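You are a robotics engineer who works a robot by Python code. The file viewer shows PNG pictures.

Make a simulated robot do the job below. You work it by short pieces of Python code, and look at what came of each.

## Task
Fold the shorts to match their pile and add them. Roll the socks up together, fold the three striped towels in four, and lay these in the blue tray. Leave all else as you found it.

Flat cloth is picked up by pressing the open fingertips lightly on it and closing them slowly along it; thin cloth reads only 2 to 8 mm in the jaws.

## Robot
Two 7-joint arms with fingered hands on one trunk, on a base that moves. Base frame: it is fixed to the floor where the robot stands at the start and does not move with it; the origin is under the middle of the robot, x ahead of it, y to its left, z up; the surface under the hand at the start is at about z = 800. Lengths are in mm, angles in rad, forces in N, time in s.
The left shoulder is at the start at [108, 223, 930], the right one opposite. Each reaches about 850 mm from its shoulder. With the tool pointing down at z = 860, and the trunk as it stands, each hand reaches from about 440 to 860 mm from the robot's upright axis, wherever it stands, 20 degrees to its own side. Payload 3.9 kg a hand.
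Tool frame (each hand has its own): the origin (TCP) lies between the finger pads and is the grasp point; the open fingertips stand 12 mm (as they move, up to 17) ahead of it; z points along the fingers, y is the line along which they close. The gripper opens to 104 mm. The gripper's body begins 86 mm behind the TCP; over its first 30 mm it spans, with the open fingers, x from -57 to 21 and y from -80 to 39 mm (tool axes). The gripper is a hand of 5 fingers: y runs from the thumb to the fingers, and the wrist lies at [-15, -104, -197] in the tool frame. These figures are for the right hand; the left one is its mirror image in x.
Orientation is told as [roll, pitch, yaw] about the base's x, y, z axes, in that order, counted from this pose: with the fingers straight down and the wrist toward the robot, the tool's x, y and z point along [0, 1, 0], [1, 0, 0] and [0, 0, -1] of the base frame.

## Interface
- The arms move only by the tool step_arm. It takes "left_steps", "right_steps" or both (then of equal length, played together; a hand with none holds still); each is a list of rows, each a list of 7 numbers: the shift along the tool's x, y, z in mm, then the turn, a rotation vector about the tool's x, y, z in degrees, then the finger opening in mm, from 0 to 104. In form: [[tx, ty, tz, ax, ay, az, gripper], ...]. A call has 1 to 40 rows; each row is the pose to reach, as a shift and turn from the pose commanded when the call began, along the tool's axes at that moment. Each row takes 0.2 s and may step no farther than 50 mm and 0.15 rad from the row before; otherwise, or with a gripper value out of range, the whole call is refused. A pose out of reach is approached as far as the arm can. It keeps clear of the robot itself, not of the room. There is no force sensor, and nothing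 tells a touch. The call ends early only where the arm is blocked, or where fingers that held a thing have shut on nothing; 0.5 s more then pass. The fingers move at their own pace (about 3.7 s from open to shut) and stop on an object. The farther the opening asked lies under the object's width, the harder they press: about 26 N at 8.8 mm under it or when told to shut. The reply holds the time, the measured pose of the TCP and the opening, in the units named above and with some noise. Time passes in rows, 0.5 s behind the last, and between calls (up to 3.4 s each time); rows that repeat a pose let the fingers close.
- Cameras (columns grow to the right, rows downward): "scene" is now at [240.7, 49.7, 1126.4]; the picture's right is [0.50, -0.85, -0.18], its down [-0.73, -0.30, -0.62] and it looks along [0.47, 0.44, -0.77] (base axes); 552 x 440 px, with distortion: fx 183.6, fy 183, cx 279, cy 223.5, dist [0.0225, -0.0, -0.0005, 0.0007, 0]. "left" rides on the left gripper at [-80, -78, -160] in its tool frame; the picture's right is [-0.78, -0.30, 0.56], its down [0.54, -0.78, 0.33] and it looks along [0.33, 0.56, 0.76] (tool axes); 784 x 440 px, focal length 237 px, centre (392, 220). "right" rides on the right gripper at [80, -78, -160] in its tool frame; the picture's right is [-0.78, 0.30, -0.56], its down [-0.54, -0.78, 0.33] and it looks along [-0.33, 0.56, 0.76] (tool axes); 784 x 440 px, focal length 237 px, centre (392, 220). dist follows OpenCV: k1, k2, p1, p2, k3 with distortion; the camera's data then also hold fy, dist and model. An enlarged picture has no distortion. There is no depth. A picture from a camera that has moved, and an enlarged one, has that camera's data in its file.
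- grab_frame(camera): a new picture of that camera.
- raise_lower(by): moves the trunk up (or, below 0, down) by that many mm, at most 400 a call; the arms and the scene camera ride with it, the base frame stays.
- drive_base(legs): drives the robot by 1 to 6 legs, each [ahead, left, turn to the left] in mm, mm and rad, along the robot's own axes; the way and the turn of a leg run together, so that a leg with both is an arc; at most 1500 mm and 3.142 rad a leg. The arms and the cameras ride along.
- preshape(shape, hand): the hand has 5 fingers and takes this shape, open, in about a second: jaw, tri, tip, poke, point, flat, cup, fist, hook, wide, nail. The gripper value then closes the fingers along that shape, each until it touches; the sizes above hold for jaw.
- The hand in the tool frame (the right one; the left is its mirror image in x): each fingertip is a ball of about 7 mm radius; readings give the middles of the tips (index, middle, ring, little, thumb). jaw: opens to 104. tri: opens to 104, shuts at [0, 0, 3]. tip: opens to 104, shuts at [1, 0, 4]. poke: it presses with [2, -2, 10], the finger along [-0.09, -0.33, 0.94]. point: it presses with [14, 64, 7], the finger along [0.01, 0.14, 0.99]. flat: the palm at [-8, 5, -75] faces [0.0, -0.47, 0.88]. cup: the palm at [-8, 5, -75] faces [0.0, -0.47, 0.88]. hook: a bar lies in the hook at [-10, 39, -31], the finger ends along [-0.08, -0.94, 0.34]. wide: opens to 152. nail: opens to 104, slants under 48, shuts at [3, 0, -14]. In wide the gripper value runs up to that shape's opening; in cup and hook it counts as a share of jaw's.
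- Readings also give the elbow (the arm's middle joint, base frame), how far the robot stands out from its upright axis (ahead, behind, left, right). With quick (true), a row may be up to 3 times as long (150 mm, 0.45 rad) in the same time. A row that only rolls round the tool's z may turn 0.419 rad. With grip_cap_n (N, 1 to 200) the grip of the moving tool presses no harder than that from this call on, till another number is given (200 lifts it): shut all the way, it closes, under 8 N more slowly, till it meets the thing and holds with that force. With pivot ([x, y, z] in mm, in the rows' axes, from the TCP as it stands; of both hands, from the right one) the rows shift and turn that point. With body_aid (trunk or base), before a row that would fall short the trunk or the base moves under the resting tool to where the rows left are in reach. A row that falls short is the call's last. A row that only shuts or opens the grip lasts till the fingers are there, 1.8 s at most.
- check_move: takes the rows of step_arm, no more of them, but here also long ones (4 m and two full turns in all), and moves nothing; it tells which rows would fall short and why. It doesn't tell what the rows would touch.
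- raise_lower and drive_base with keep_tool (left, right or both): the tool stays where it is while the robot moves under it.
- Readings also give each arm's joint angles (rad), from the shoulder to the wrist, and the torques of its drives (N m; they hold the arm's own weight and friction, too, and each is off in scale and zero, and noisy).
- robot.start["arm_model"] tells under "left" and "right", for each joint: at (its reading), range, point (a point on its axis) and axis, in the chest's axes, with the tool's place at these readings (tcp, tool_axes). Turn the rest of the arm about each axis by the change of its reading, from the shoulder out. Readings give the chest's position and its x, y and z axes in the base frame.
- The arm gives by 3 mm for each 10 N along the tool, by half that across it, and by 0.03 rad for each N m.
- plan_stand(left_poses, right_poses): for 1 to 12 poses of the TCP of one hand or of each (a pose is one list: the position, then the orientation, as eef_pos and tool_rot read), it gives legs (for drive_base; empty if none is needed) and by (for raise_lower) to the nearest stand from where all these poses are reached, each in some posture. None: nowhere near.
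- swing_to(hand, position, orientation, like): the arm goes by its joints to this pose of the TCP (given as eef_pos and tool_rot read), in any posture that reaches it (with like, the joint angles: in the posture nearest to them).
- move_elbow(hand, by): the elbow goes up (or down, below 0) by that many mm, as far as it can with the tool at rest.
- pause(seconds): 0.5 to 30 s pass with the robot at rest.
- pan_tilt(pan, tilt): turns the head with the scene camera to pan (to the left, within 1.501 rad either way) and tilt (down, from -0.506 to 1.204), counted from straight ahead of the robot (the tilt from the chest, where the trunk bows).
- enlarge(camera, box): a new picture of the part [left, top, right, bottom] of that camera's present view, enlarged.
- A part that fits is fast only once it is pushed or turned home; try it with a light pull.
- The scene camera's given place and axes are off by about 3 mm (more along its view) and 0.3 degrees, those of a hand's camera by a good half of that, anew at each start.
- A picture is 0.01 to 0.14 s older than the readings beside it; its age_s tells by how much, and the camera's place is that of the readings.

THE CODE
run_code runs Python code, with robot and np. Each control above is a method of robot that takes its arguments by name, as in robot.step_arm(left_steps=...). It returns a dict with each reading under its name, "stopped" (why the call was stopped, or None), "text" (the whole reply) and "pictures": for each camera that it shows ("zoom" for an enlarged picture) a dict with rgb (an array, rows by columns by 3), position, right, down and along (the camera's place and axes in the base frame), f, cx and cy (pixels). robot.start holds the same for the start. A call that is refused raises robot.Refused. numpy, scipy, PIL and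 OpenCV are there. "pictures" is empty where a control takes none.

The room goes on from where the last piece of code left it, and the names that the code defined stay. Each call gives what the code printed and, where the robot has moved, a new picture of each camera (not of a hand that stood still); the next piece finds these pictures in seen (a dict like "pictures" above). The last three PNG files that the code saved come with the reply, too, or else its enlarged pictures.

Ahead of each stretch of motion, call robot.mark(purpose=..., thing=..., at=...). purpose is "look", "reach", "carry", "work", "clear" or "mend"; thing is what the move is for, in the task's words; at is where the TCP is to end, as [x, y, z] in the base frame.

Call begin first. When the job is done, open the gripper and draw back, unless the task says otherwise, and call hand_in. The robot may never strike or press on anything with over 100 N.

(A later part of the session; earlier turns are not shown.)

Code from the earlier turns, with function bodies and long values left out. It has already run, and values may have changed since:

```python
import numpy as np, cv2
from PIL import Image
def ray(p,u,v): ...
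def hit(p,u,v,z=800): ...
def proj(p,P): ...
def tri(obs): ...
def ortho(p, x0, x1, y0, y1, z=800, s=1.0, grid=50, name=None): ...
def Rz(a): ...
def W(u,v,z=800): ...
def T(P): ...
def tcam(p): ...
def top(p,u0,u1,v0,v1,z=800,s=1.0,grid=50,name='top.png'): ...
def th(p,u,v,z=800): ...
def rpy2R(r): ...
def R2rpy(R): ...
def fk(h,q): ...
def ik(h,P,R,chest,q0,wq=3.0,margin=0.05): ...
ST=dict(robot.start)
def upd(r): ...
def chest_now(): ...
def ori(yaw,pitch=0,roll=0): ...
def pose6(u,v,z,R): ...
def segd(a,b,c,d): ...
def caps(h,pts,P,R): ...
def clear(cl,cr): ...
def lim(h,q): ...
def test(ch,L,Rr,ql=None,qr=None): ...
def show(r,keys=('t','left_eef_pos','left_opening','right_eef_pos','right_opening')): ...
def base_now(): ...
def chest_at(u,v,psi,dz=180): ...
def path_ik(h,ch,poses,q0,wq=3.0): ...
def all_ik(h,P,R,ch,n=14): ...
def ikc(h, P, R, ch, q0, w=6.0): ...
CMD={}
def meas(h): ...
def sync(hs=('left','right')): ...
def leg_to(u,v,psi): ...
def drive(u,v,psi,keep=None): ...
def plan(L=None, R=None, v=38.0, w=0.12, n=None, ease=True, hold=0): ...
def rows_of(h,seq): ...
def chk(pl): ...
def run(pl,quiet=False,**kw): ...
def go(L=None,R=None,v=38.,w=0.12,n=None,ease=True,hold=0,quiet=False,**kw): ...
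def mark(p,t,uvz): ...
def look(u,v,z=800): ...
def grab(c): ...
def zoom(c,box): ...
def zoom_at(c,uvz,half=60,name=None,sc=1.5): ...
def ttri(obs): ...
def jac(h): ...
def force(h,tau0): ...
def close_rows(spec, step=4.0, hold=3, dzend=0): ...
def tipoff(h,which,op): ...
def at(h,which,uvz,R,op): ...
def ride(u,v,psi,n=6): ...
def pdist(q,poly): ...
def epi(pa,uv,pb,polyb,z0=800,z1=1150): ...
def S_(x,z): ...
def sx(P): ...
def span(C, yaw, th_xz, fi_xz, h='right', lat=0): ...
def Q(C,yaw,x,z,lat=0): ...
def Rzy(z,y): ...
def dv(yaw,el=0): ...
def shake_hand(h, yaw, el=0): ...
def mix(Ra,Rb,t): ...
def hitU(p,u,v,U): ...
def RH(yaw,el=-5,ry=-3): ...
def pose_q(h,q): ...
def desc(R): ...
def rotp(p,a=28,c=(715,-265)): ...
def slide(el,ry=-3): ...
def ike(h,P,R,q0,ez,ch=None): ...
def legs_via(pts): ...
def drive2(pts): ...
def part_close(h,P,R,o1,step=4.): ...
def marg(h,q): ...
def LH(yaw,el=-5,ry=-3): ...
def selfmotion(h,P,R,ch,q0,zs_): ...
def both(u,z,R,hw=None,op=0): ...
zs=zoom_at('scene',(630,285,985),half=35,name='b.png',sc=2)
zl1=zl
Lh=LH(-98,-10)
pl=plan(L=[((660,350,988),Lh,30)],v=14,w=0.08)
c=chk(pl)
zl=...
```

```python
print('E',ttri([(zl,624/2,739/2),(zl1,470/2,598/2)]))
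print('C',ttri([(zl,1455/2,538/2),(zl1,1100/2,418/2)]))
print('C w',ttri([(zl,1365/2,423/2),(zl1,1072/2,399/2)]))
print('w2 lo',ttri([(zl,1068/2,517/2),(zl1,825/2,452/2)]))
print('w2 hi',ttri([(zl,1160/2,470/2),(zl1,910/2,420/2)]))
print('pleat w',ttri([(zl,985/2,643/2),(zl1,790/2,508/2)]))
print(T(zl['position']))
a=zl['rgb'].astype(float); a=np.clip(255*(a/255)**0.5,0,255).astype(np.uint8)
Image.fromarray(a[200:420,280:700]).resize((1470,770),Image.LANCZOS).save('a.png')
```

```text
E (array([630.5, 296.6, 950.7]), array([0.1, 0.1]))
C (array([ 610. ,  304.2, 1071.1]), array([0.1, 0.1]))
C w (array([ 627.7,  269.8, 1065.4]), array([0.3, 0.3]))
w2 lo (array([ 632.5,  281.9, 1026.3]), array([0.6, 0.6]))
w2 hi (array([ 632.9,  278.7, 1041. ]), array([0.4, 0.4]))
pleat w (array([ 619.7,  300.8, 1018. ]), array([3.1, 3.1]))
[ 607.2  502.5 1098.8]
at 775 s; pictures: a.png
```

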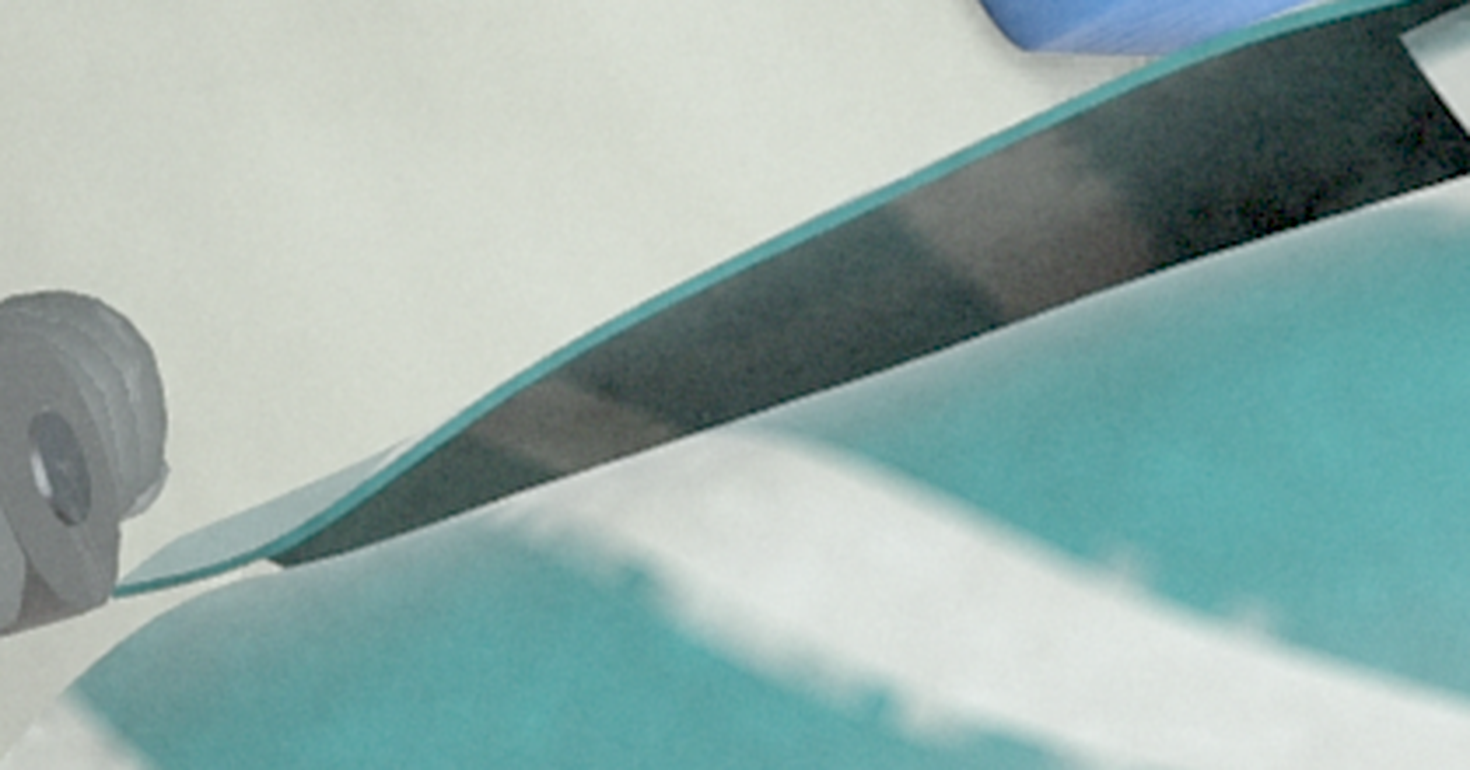

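```python
Lh=LH(-92,-10)
pl=plan(L=[((655,322,982),Lh,30),((648,307,979),Lh,30),((639,302,978),Lh,30),((638,290,975),Lh,30)],v=8,w=0.06); c=chk(pl)
if 'short' not in c['text']:
    mark('mend','teal striped towel',(639,273,969)); run(pl)
    zl=zoom('left',[350,200,490,320]); Image.fromarray(zl['rgb']).resize((zl['rgb'].shape[1]*2,zl['rgb'].shape[0]*2),Image.LANCZOS).save('a.png')
    zs=zoom_at('scene',(630,295,975),half=30,name='b.png',sc=2)
```

```text
CHECK: every row is in reach
left fingertips at the last pose, as now bent (base frame): [[499.0, 519.0, 979.0], [496.0, 521.0, 962.0], [494.0, 527.0, 946.0], [490.0, 541.0, 934.0], [455.0, 504.0, 976.0]]
t=778.0 | L [638.  290.  975.8] op 30.9 | R [ 599.8  251.2 1355.7] op 3.6
    left meas-cmd [-0.   0.   0.8] rot [-0.1 -0.1 -0.1] q [1.143, 0.747, -1.347, 1.794, 0.757, -0.14, 1.946] elbow [ 362.2  735.1 1021. ]
at 779 s; pictures: scene, left, a.png, b.png
```

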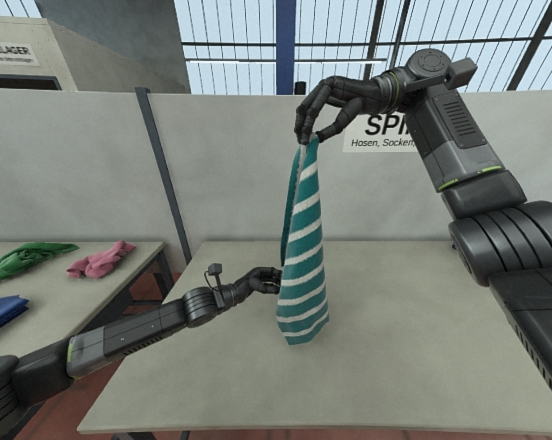

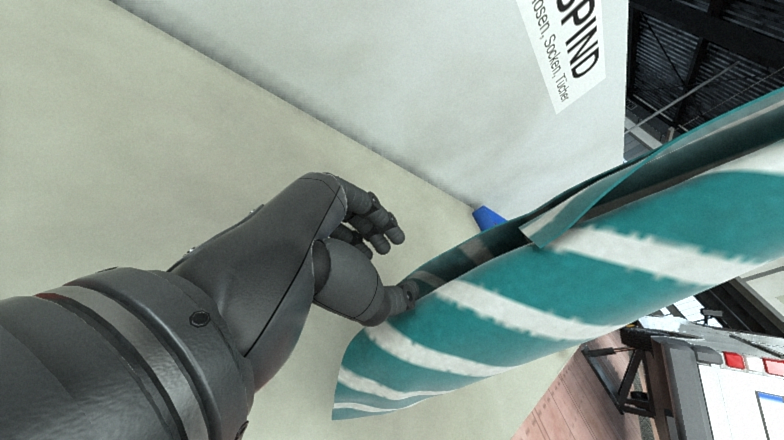

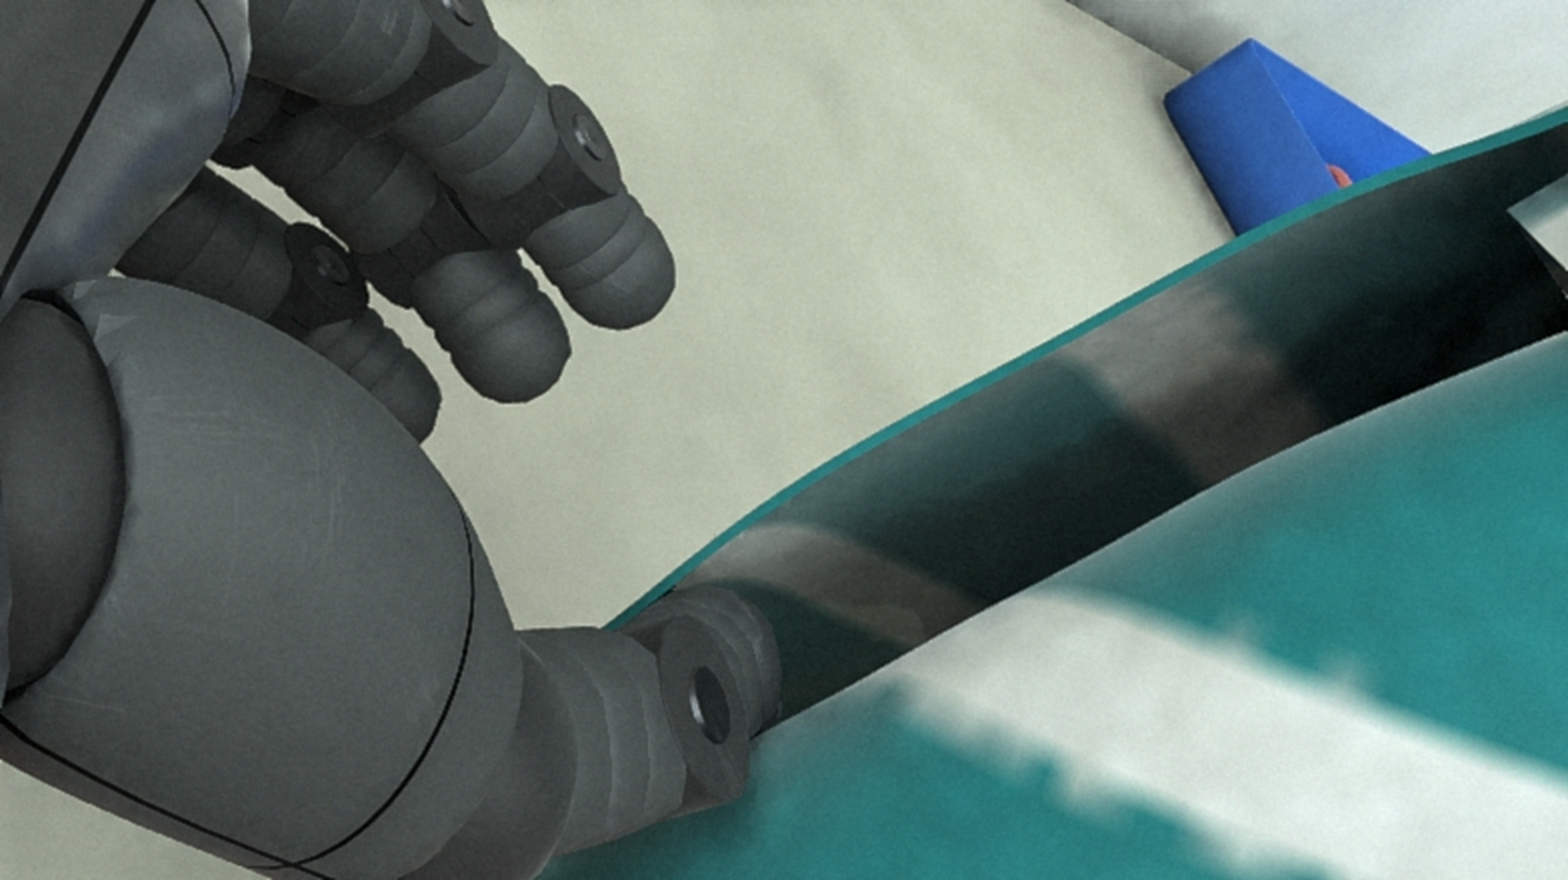

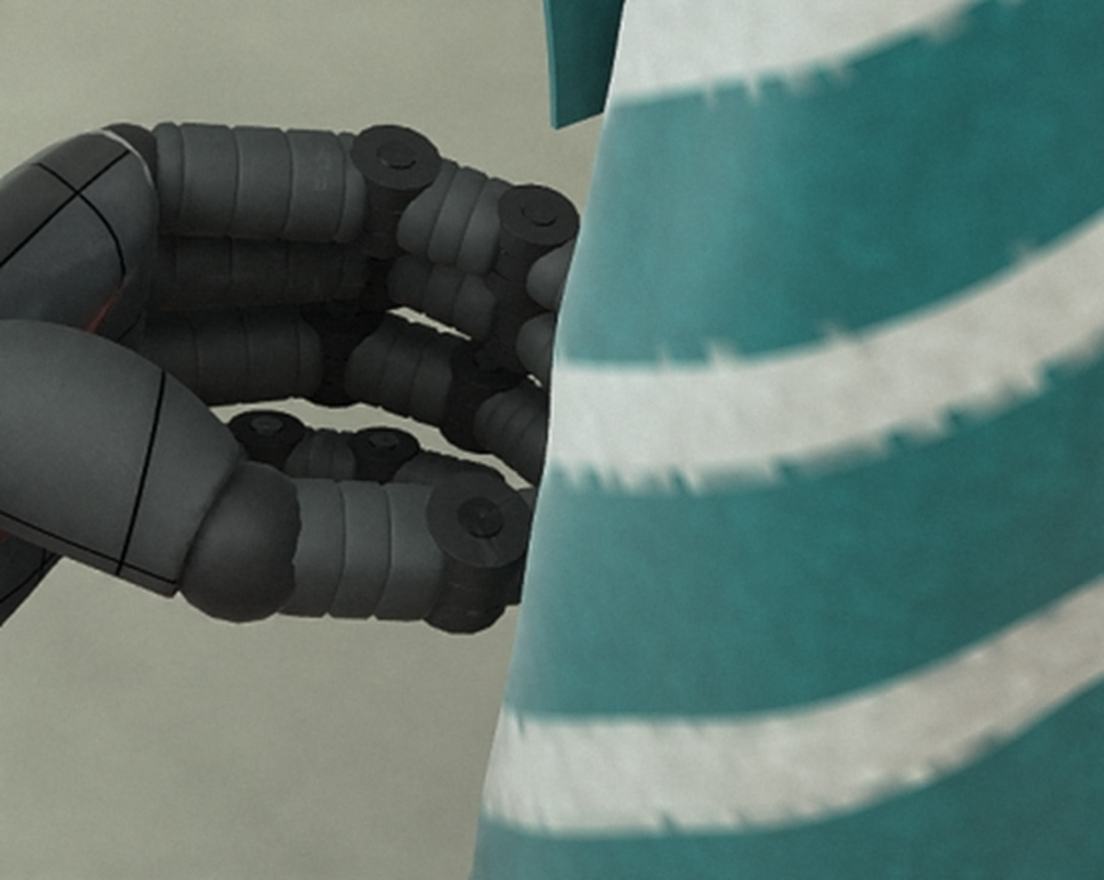

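```python
zl2=zl
for z in (976,979,982): print(z,th(zl,693/2,575/2,z))
print('w2 lo',th(zl,1045/2,352/2,1026.5))
print('thumb',T(meas('left')[0]+meas('left')[1]@tipoff('left','thumb',30.9)))
pl=plan(L=[((639,279,973),Lh,30),((640,270,971),Lh,30)],v=7,w=0.06); run(pl)
zl=zoom('left',[350,200,490,320]); Image.fromarray(zl['rgb']).resize((zl['rgb'].shape[1]*2,zl['rgb'].shape[0]*2),Image.LANCZOS).save('a.png')
```

```text
976 [626.4 282.3 976. ]
979 [624.9 286.5 979. ]
982 [623.4 290.7 982. ]
w2 lo [ 625.5  288.  1026.5]
thumb [614.9 287.9 976.4]
t=779.9 | L [639.8 269.5 971.6] op 30.9 | R [ 599.9  251.  1355.7] op 3.6
    left meas-cmd [-0.2 -0.5  0.6] rot [-0.1 -0.1 -0.1] q [1.1, 0.682, -1.299, 1.772, 0.719, -0.185, 1.943] elbow [ 368.2  718.4 1005. ]
at 780 s; pictures: scene, left, a.png
```

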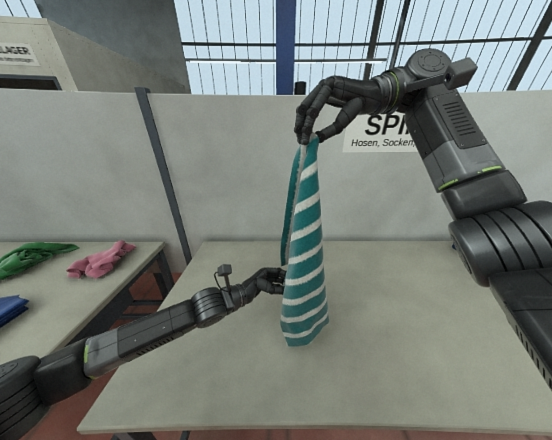

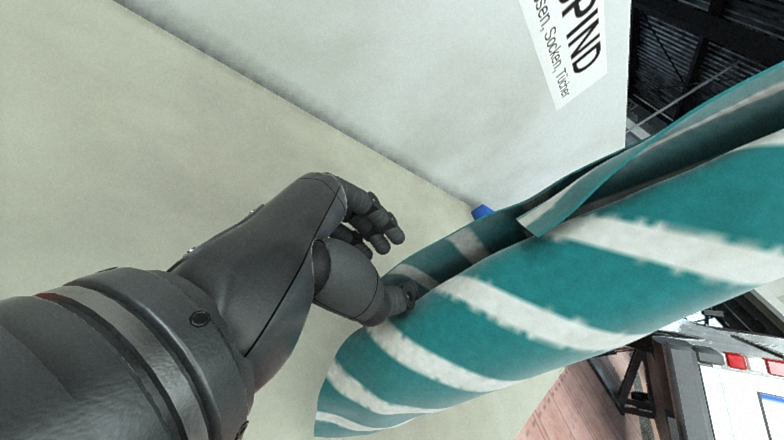

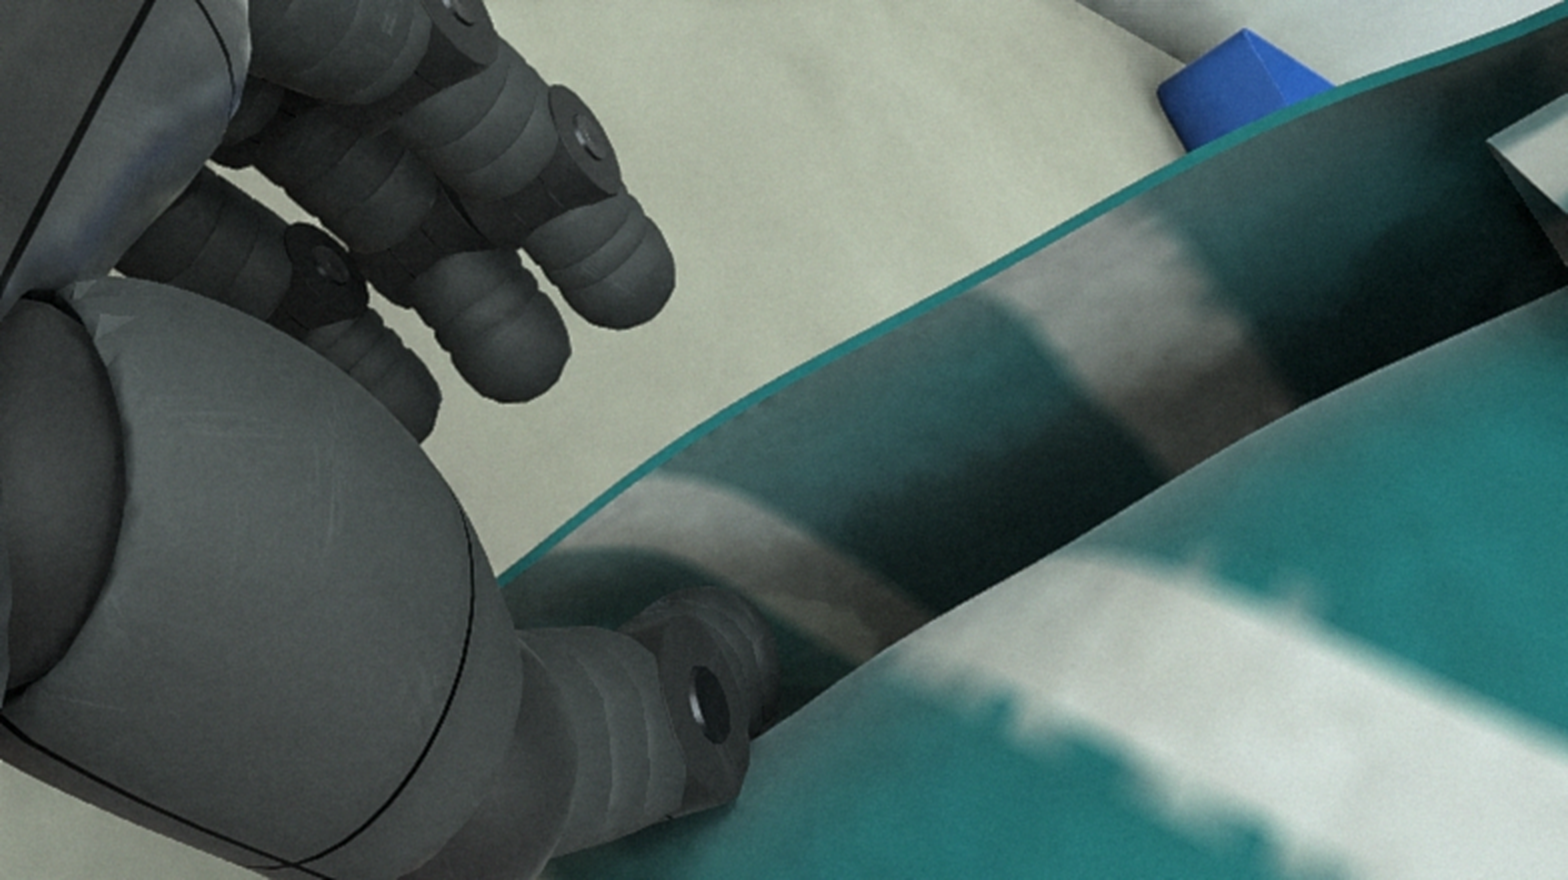

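```python
print(th(zl,548/2,550/2,979),ttri([(zl,548/2,550/2),(zl2,693/2,575/2)]))
r=run(close_rows({'left':((639.5,269,970.5),(632,267,970),Lh)},step=4,hold=3))
print(ST['left_fingertips'])
zl=zoom('left',[350,200,490,320]); Image.fromarray(zl['rgb']).resize((zl['rgb'].shape[1]*2,zl['rgb'].shape[0]*2),Image.LANCZOS).save('a.png')
```

```text
[626.4 292.8 979. ] (array([ 608.2,  332.9, 1012.4]), array([0.4, 0.4]))
t=784.5 | L [631.7 266.7 970. ] op 3.6 | R [ 599.9  251.  1355.7] op 3.6
    left meas-cmd [-0.3 -0.3  0. ] rot [-0.1 -0.1  0. ] q [1.058, 0.679, -1.26, 1.799, 0.689, -0.213, 1.944] elbow [362.8 718.5 996. ]
[[-6.9, 9.8, 3.7], [10.8, 6.9, 2.9], [28.0, 4.2, -0.2], [43.6, 8.0, -11.9], [-1.1, -4.5, 0.5]]
at 785 s; pictures: scene, left, a.png
```

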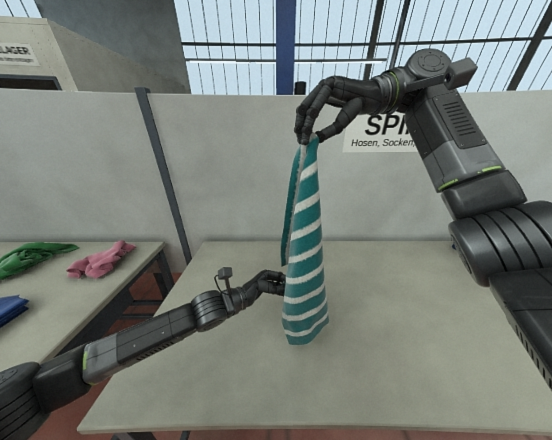

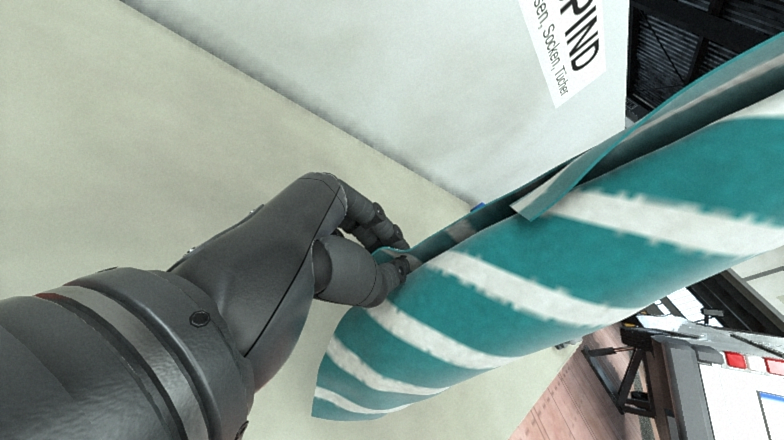

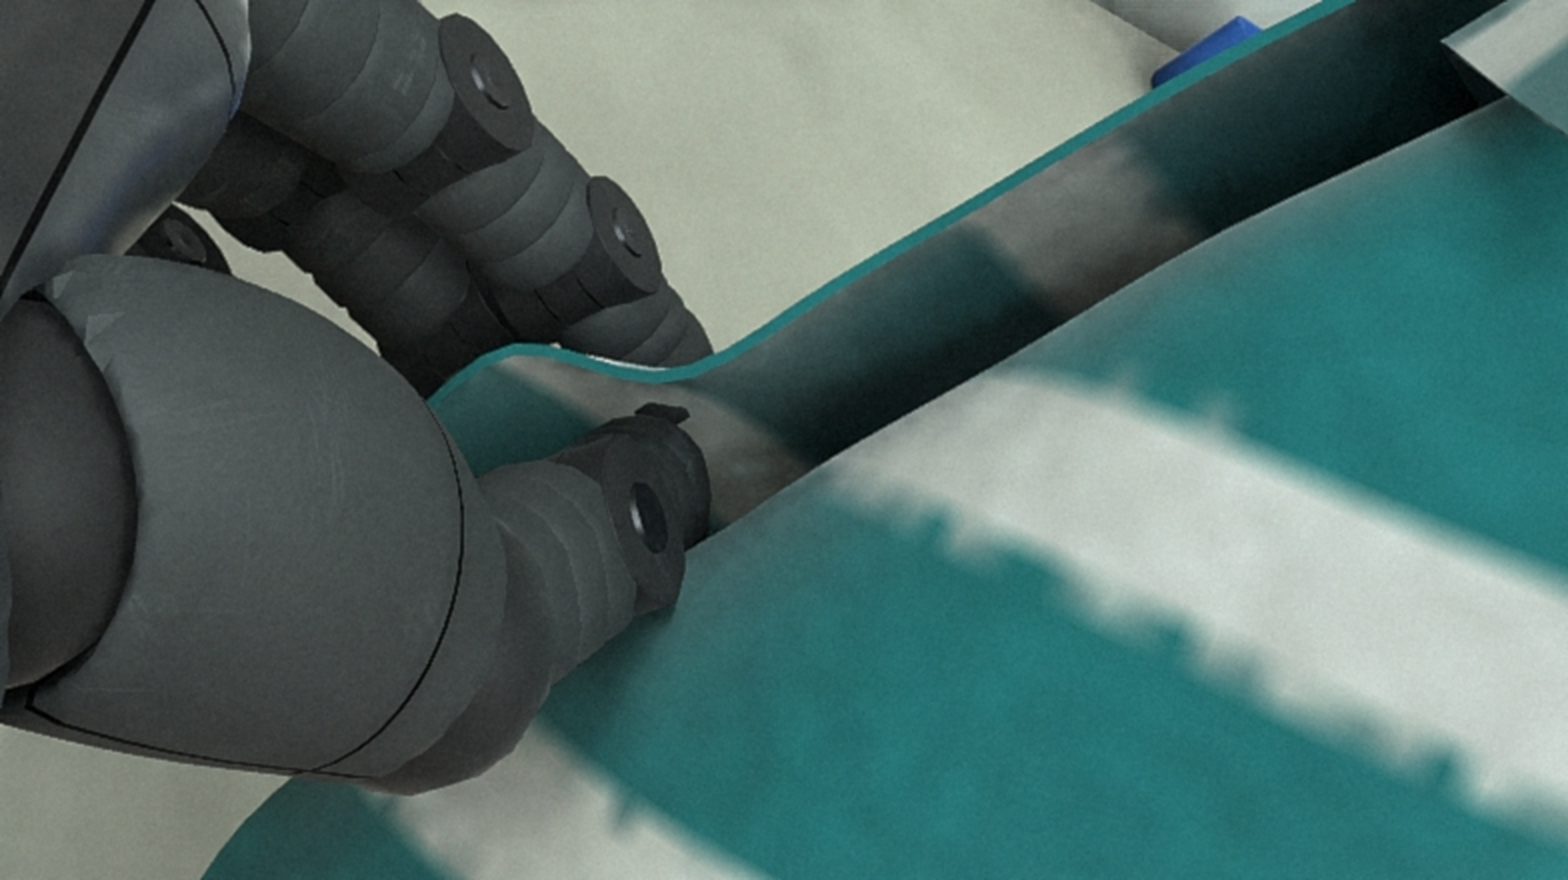

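```python
Re=ori(0,15); Ra=CMD['right'][1]
L=[((650,350,1020),mix(Lh,Re,.3),0),((695,435,1080),mix(Lh,Re,.65),0),((745,485,1128),Re,0),((765,497,1142),Re,0)]
Rw=[((635,190,1325),ori(70,34),0),((685,135,1255),ori(35,26),0),((740,112,1175),ori(4,16),0),((765,107,1142),Re,0)]
pl=plan(L=L,R=Rw,v=26,w=0.11); c=chk(pl)
print([int(np.linalg.norm(a[0]-b[0])) for a,b in zip(pl['left'],pl['right'])])
if 'short' not in c['text']:
    mark('work','teal striped towel',(765,497,1142)); run(pl)
    look(720,302,900)
    zs=zoom_at('scene',(765,302,980),half=110,name='b.png',sc=2)
```

```text
CHECK: every row is in reach
left fingertips at the last pose, as now bent (base frame): [[523.0, 753.0, 1141.0], [515.0, 767.0, 1141.0], [505.0, 782.0, 1143.0], [498.0, 795.0, 1155.0], [509.0, 753.0, 1140.0]]
right fingertips at the last pose, as now bent (base frame): [[667.0, 405.0, 1141.0], [675.0, 390.0, 1142.0], [678.0, 372.0, 1144.0], [681.0, 358.0, 1156.0], [663.0, 393.0, 1142.0]]
[382, 374, 365, 358, 352, 347, 343, 341, 339, 339, 340, 343, 346, 349, 352, 356, 361, 366, 372, 379, 386, 390]
t=789.8 | L [ 764.2  496.2 1143.3] op 3.6 | R [ 764.8  109.4 1142.7] op 3.1
    left meas-cmd [-0.8 -0.8  1.3] rot [-0.1 -0.2  0.1] q [2.051, 0.646, -1.672, 1.429, 1.204, -1.129, 0.888] elbow [ 388.1  709.  1245. ]
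    right meas-cmd [-0.2  2.4  0.7] rot [ 0.1 -0.3 -0.1] q [1.805, 0.642, -1.286, 1.44, 1.005, -1.316, 0.791] elbow [ 408.5  -99.1 1189. ]
at 793 s; pictures: scene, right, left, b.png
```

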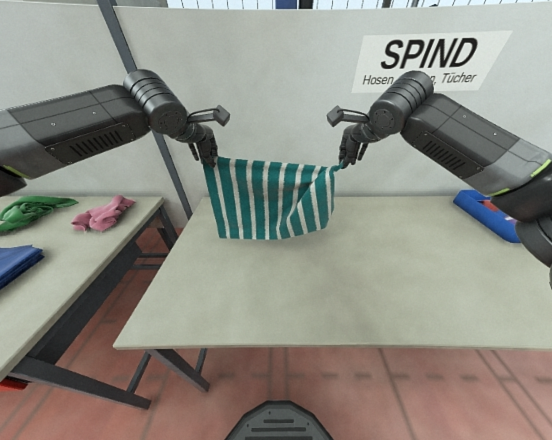

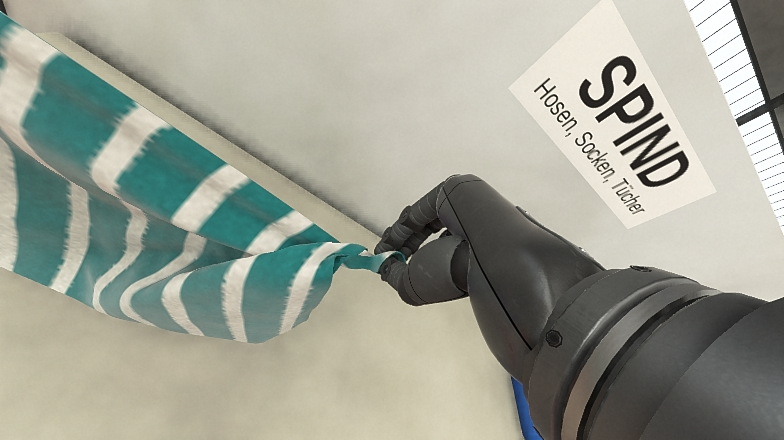

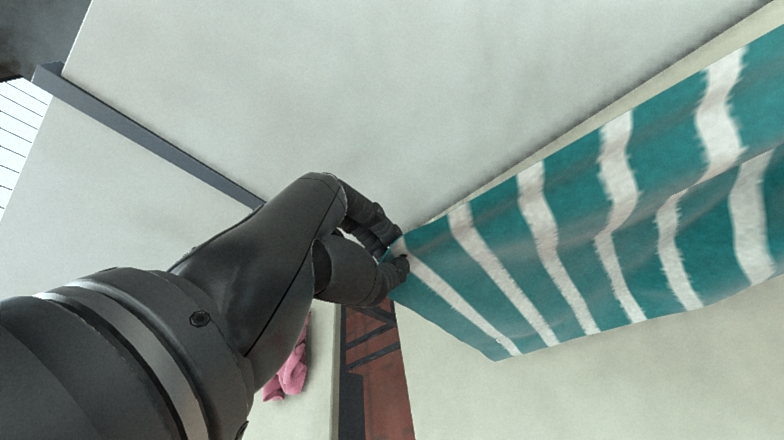

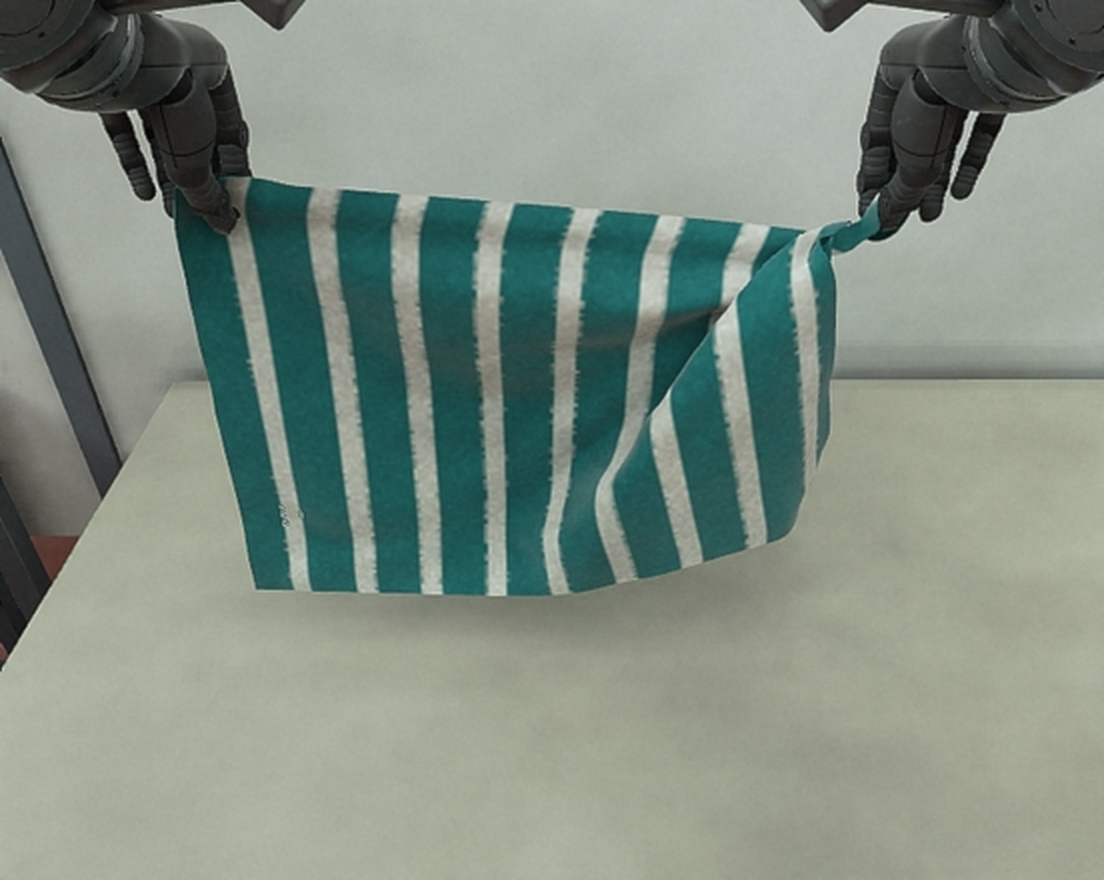

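```python
Rt=ori(-15,50); Rh=RH(88,-10)
L=[((742,472,1230),ori(-5,27),0),((712,425,1320),ori(-10,40),0),((690,385,1380),Rt,0)]
Rw=[((740,142,1075),mix(Re,Rh,.35),0),((705,205,1025),mix(Re,Rh,.7),0),((680,280,1012),Rh,0)]
pl=plan(L=L,R=Rw,v=24,w=0.10); c=chk(pl)
print([int(np.linalg.norm(a[0]-b[0])) for a,b in zip(pl['left'],pl['right'])])
if 'short' not in c['text']:
    mark('mend','teal striped towel',(680,280,1012)); run(pl)
    look(700,330,1080)
    zs=zoom_at('scene',(690,340,1100),half=110,name='b.png',sc=2)
```

```text
CHECK: every row is in reach
left fingertips at the last pose, as now bent (base frame): [[496.0, 618.0, 1385.0], [492.0, 633.0, 1384.0], [485.0, 650.0, 1383.0], [475.0, 664.0, 1393.0], [485.0, 621.0, 1377.0]]
right fingertips at the last pose, as now bent (base frame): [[524.0, 531.0, 1018.0], [524.0, 527.0, 1001.0], [521.0, 519.0, 985.0], [527.0, 506.0, 973.0], [516.0, 522.0, 1012.0]]
[387, 382, 376, 371, 368, 365, 363, 362, 362, 363, 365, 367, 369, 371, 374, 378, 381, 382]
t=797.5 | L [ 689.3  385.5 1379.7] op 3.6 | R [ 679.7  280.9 1012.8] op 2.9
    left meas-cmd [-0.7  0.5 -0.3] rot [ 0.1 -0.   0.2] q [2.281, 0.63, -1.482, 1.662, 0.932, -0.993, 1.066] elbow [ 357.5  703.4 1304. ]
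    right meas-cmd [-0.3  0.9  0.8] rot [ 0.1  0.1 -0. ] q [0.997, 0.716, -0.988, 1.735, 1.237, -0.354, 1.389] elbow [ 352.6 -121.1  991. ]
at 801 s; pictures: scene, right, left, b.png
```

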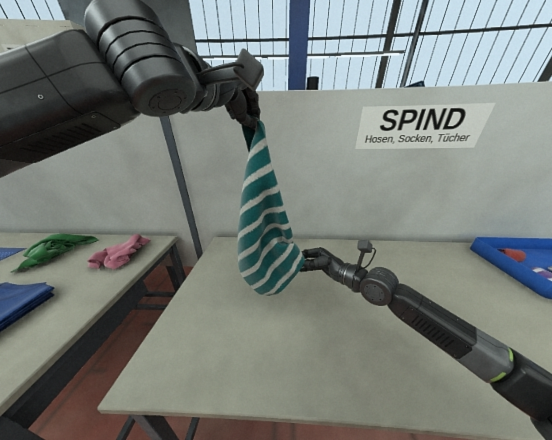

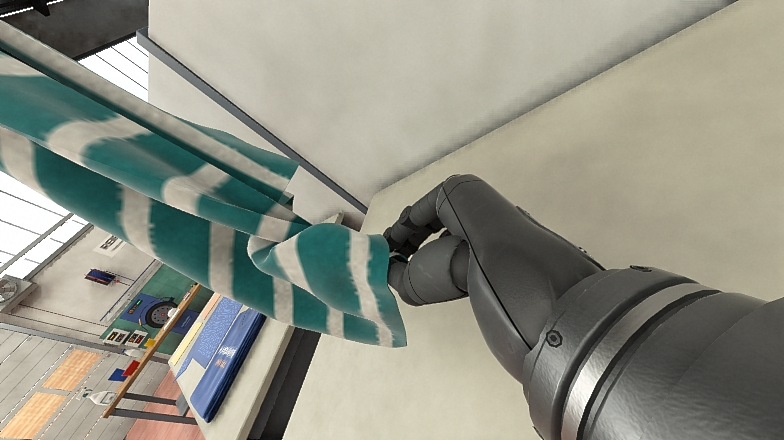

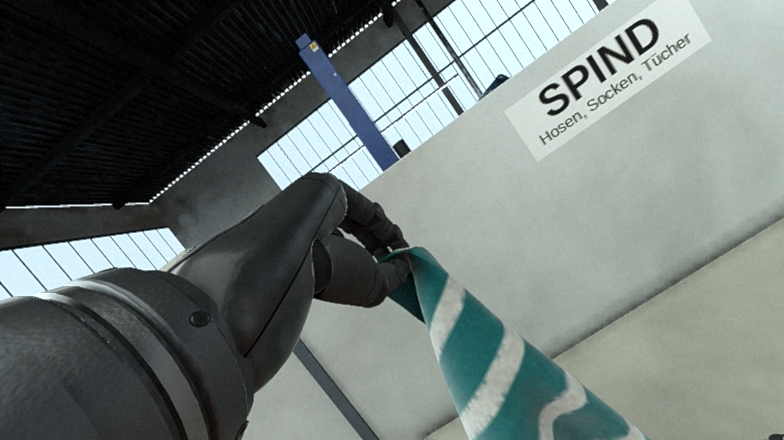

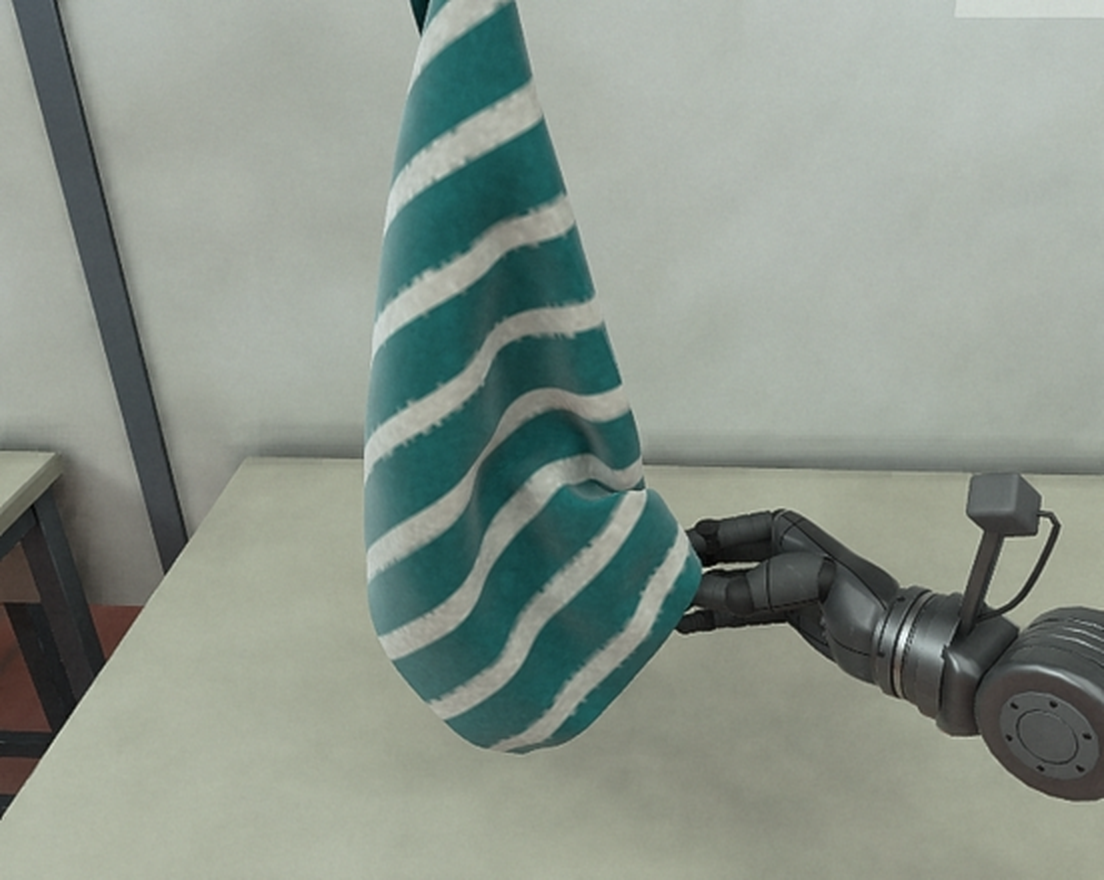

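```python
P0=CMD['right'][0]
pl=plan(R=[((678,265,1008),Rh,34),((672,215,1000),RH(80,-10),34)],v=12)
pl['right']=[(P0,Rh,o) for o in (8,16,24)]+[(p,R_,max(o,26)) for p,R_,o in pl['right']]
mark('mend','teal striped towel',(672,215,1000)); run(pl)
```

```text
t=804.9 | L [ 689.1  385.  1379.8] op 3.6 | R [ 671.7  216.8 1000.3] op 33.4
    right meas-cmd [-0.3  1.8  0.3] rot [0.2 0.2 0.1] q [0.819, 0.84, -0.833, 1.85, 1.018, -0.36, 1.581] elbow [ 306.7 -152.8  978. ]
at 805 s; pictures: scene, right
```

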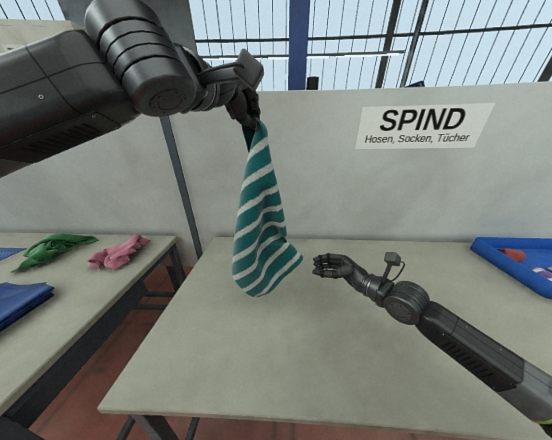

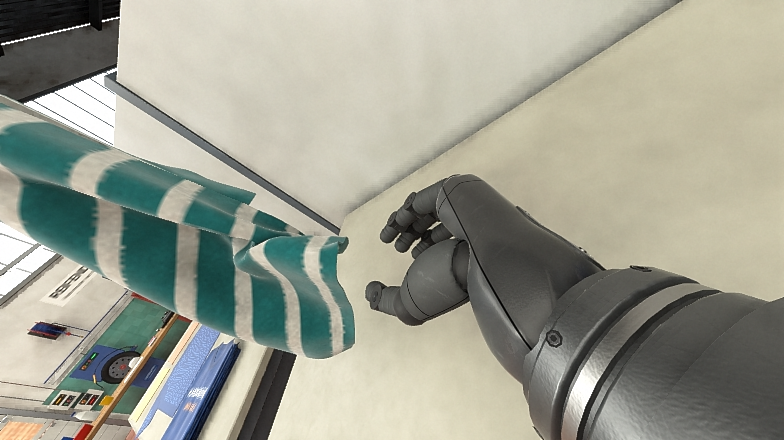

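```python
zs=zoom_at('scene',(690,350,1020),half=60,name='b.png',sc=2)
pr=grab('right'); Image.fromarray(pr['rgb']).resize((1568,880),Image.LANCZOS).save('a.png')
```

```text
at 807 s; pictures: b.png, a.png
```

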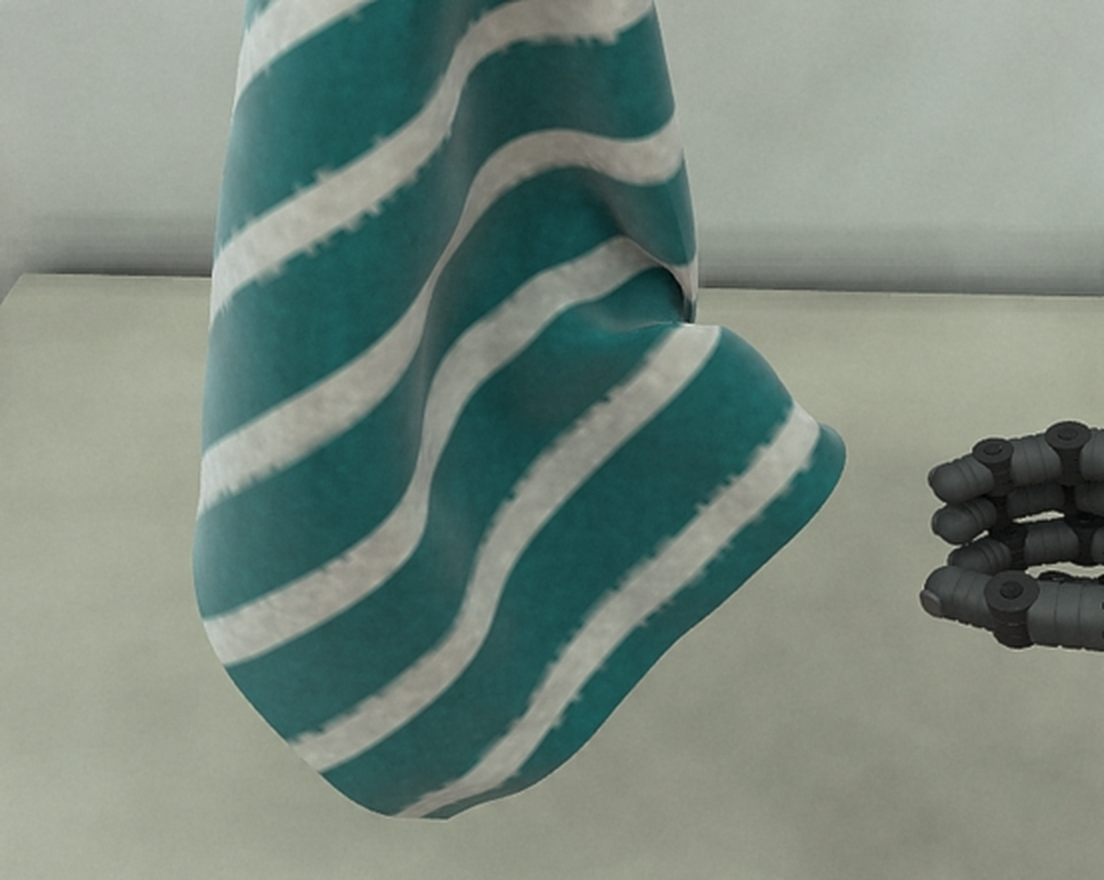

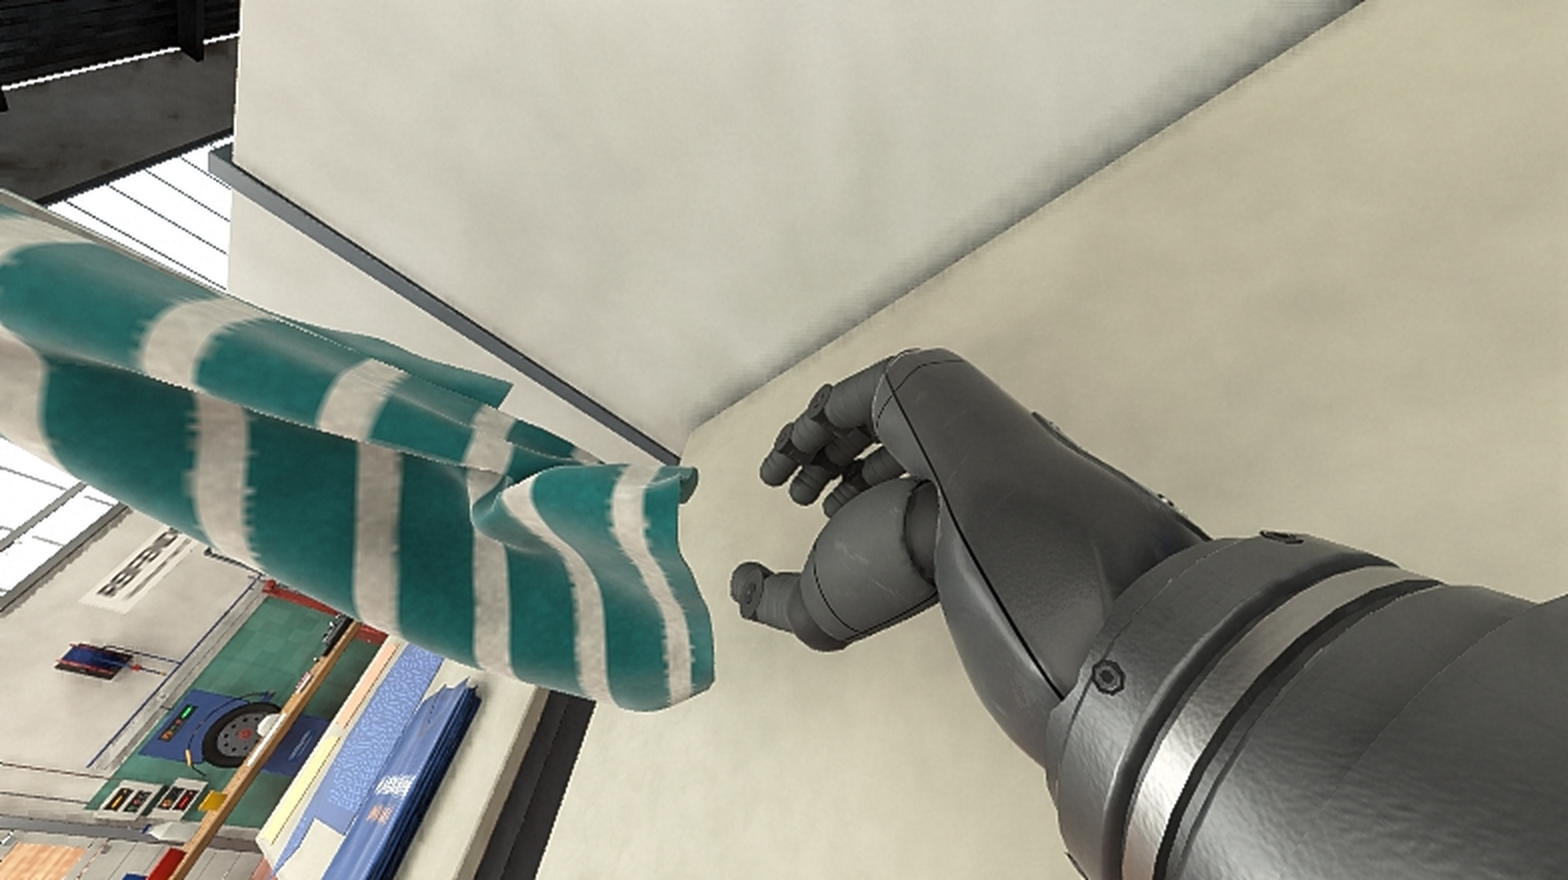

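```python
zr=zoom('right',[215,185,365,290]); Image.fromarray(zr['rgb']).resize((zr['rgb'].shape[1]*2,zr['rgb'].shape[0]*2),Image.LANCZOS).save('a.png')
zs=zoom_at('scene',(680,305,1030),half=22,name='b.png',sc=2)
pL=grab('left'); Image.fromarray(pL['rgb']).resize((1176,660),Image.LANCZOS).save('c.png')
```

```text
at 807 s; pictures: a.png, b.png, c.png
```

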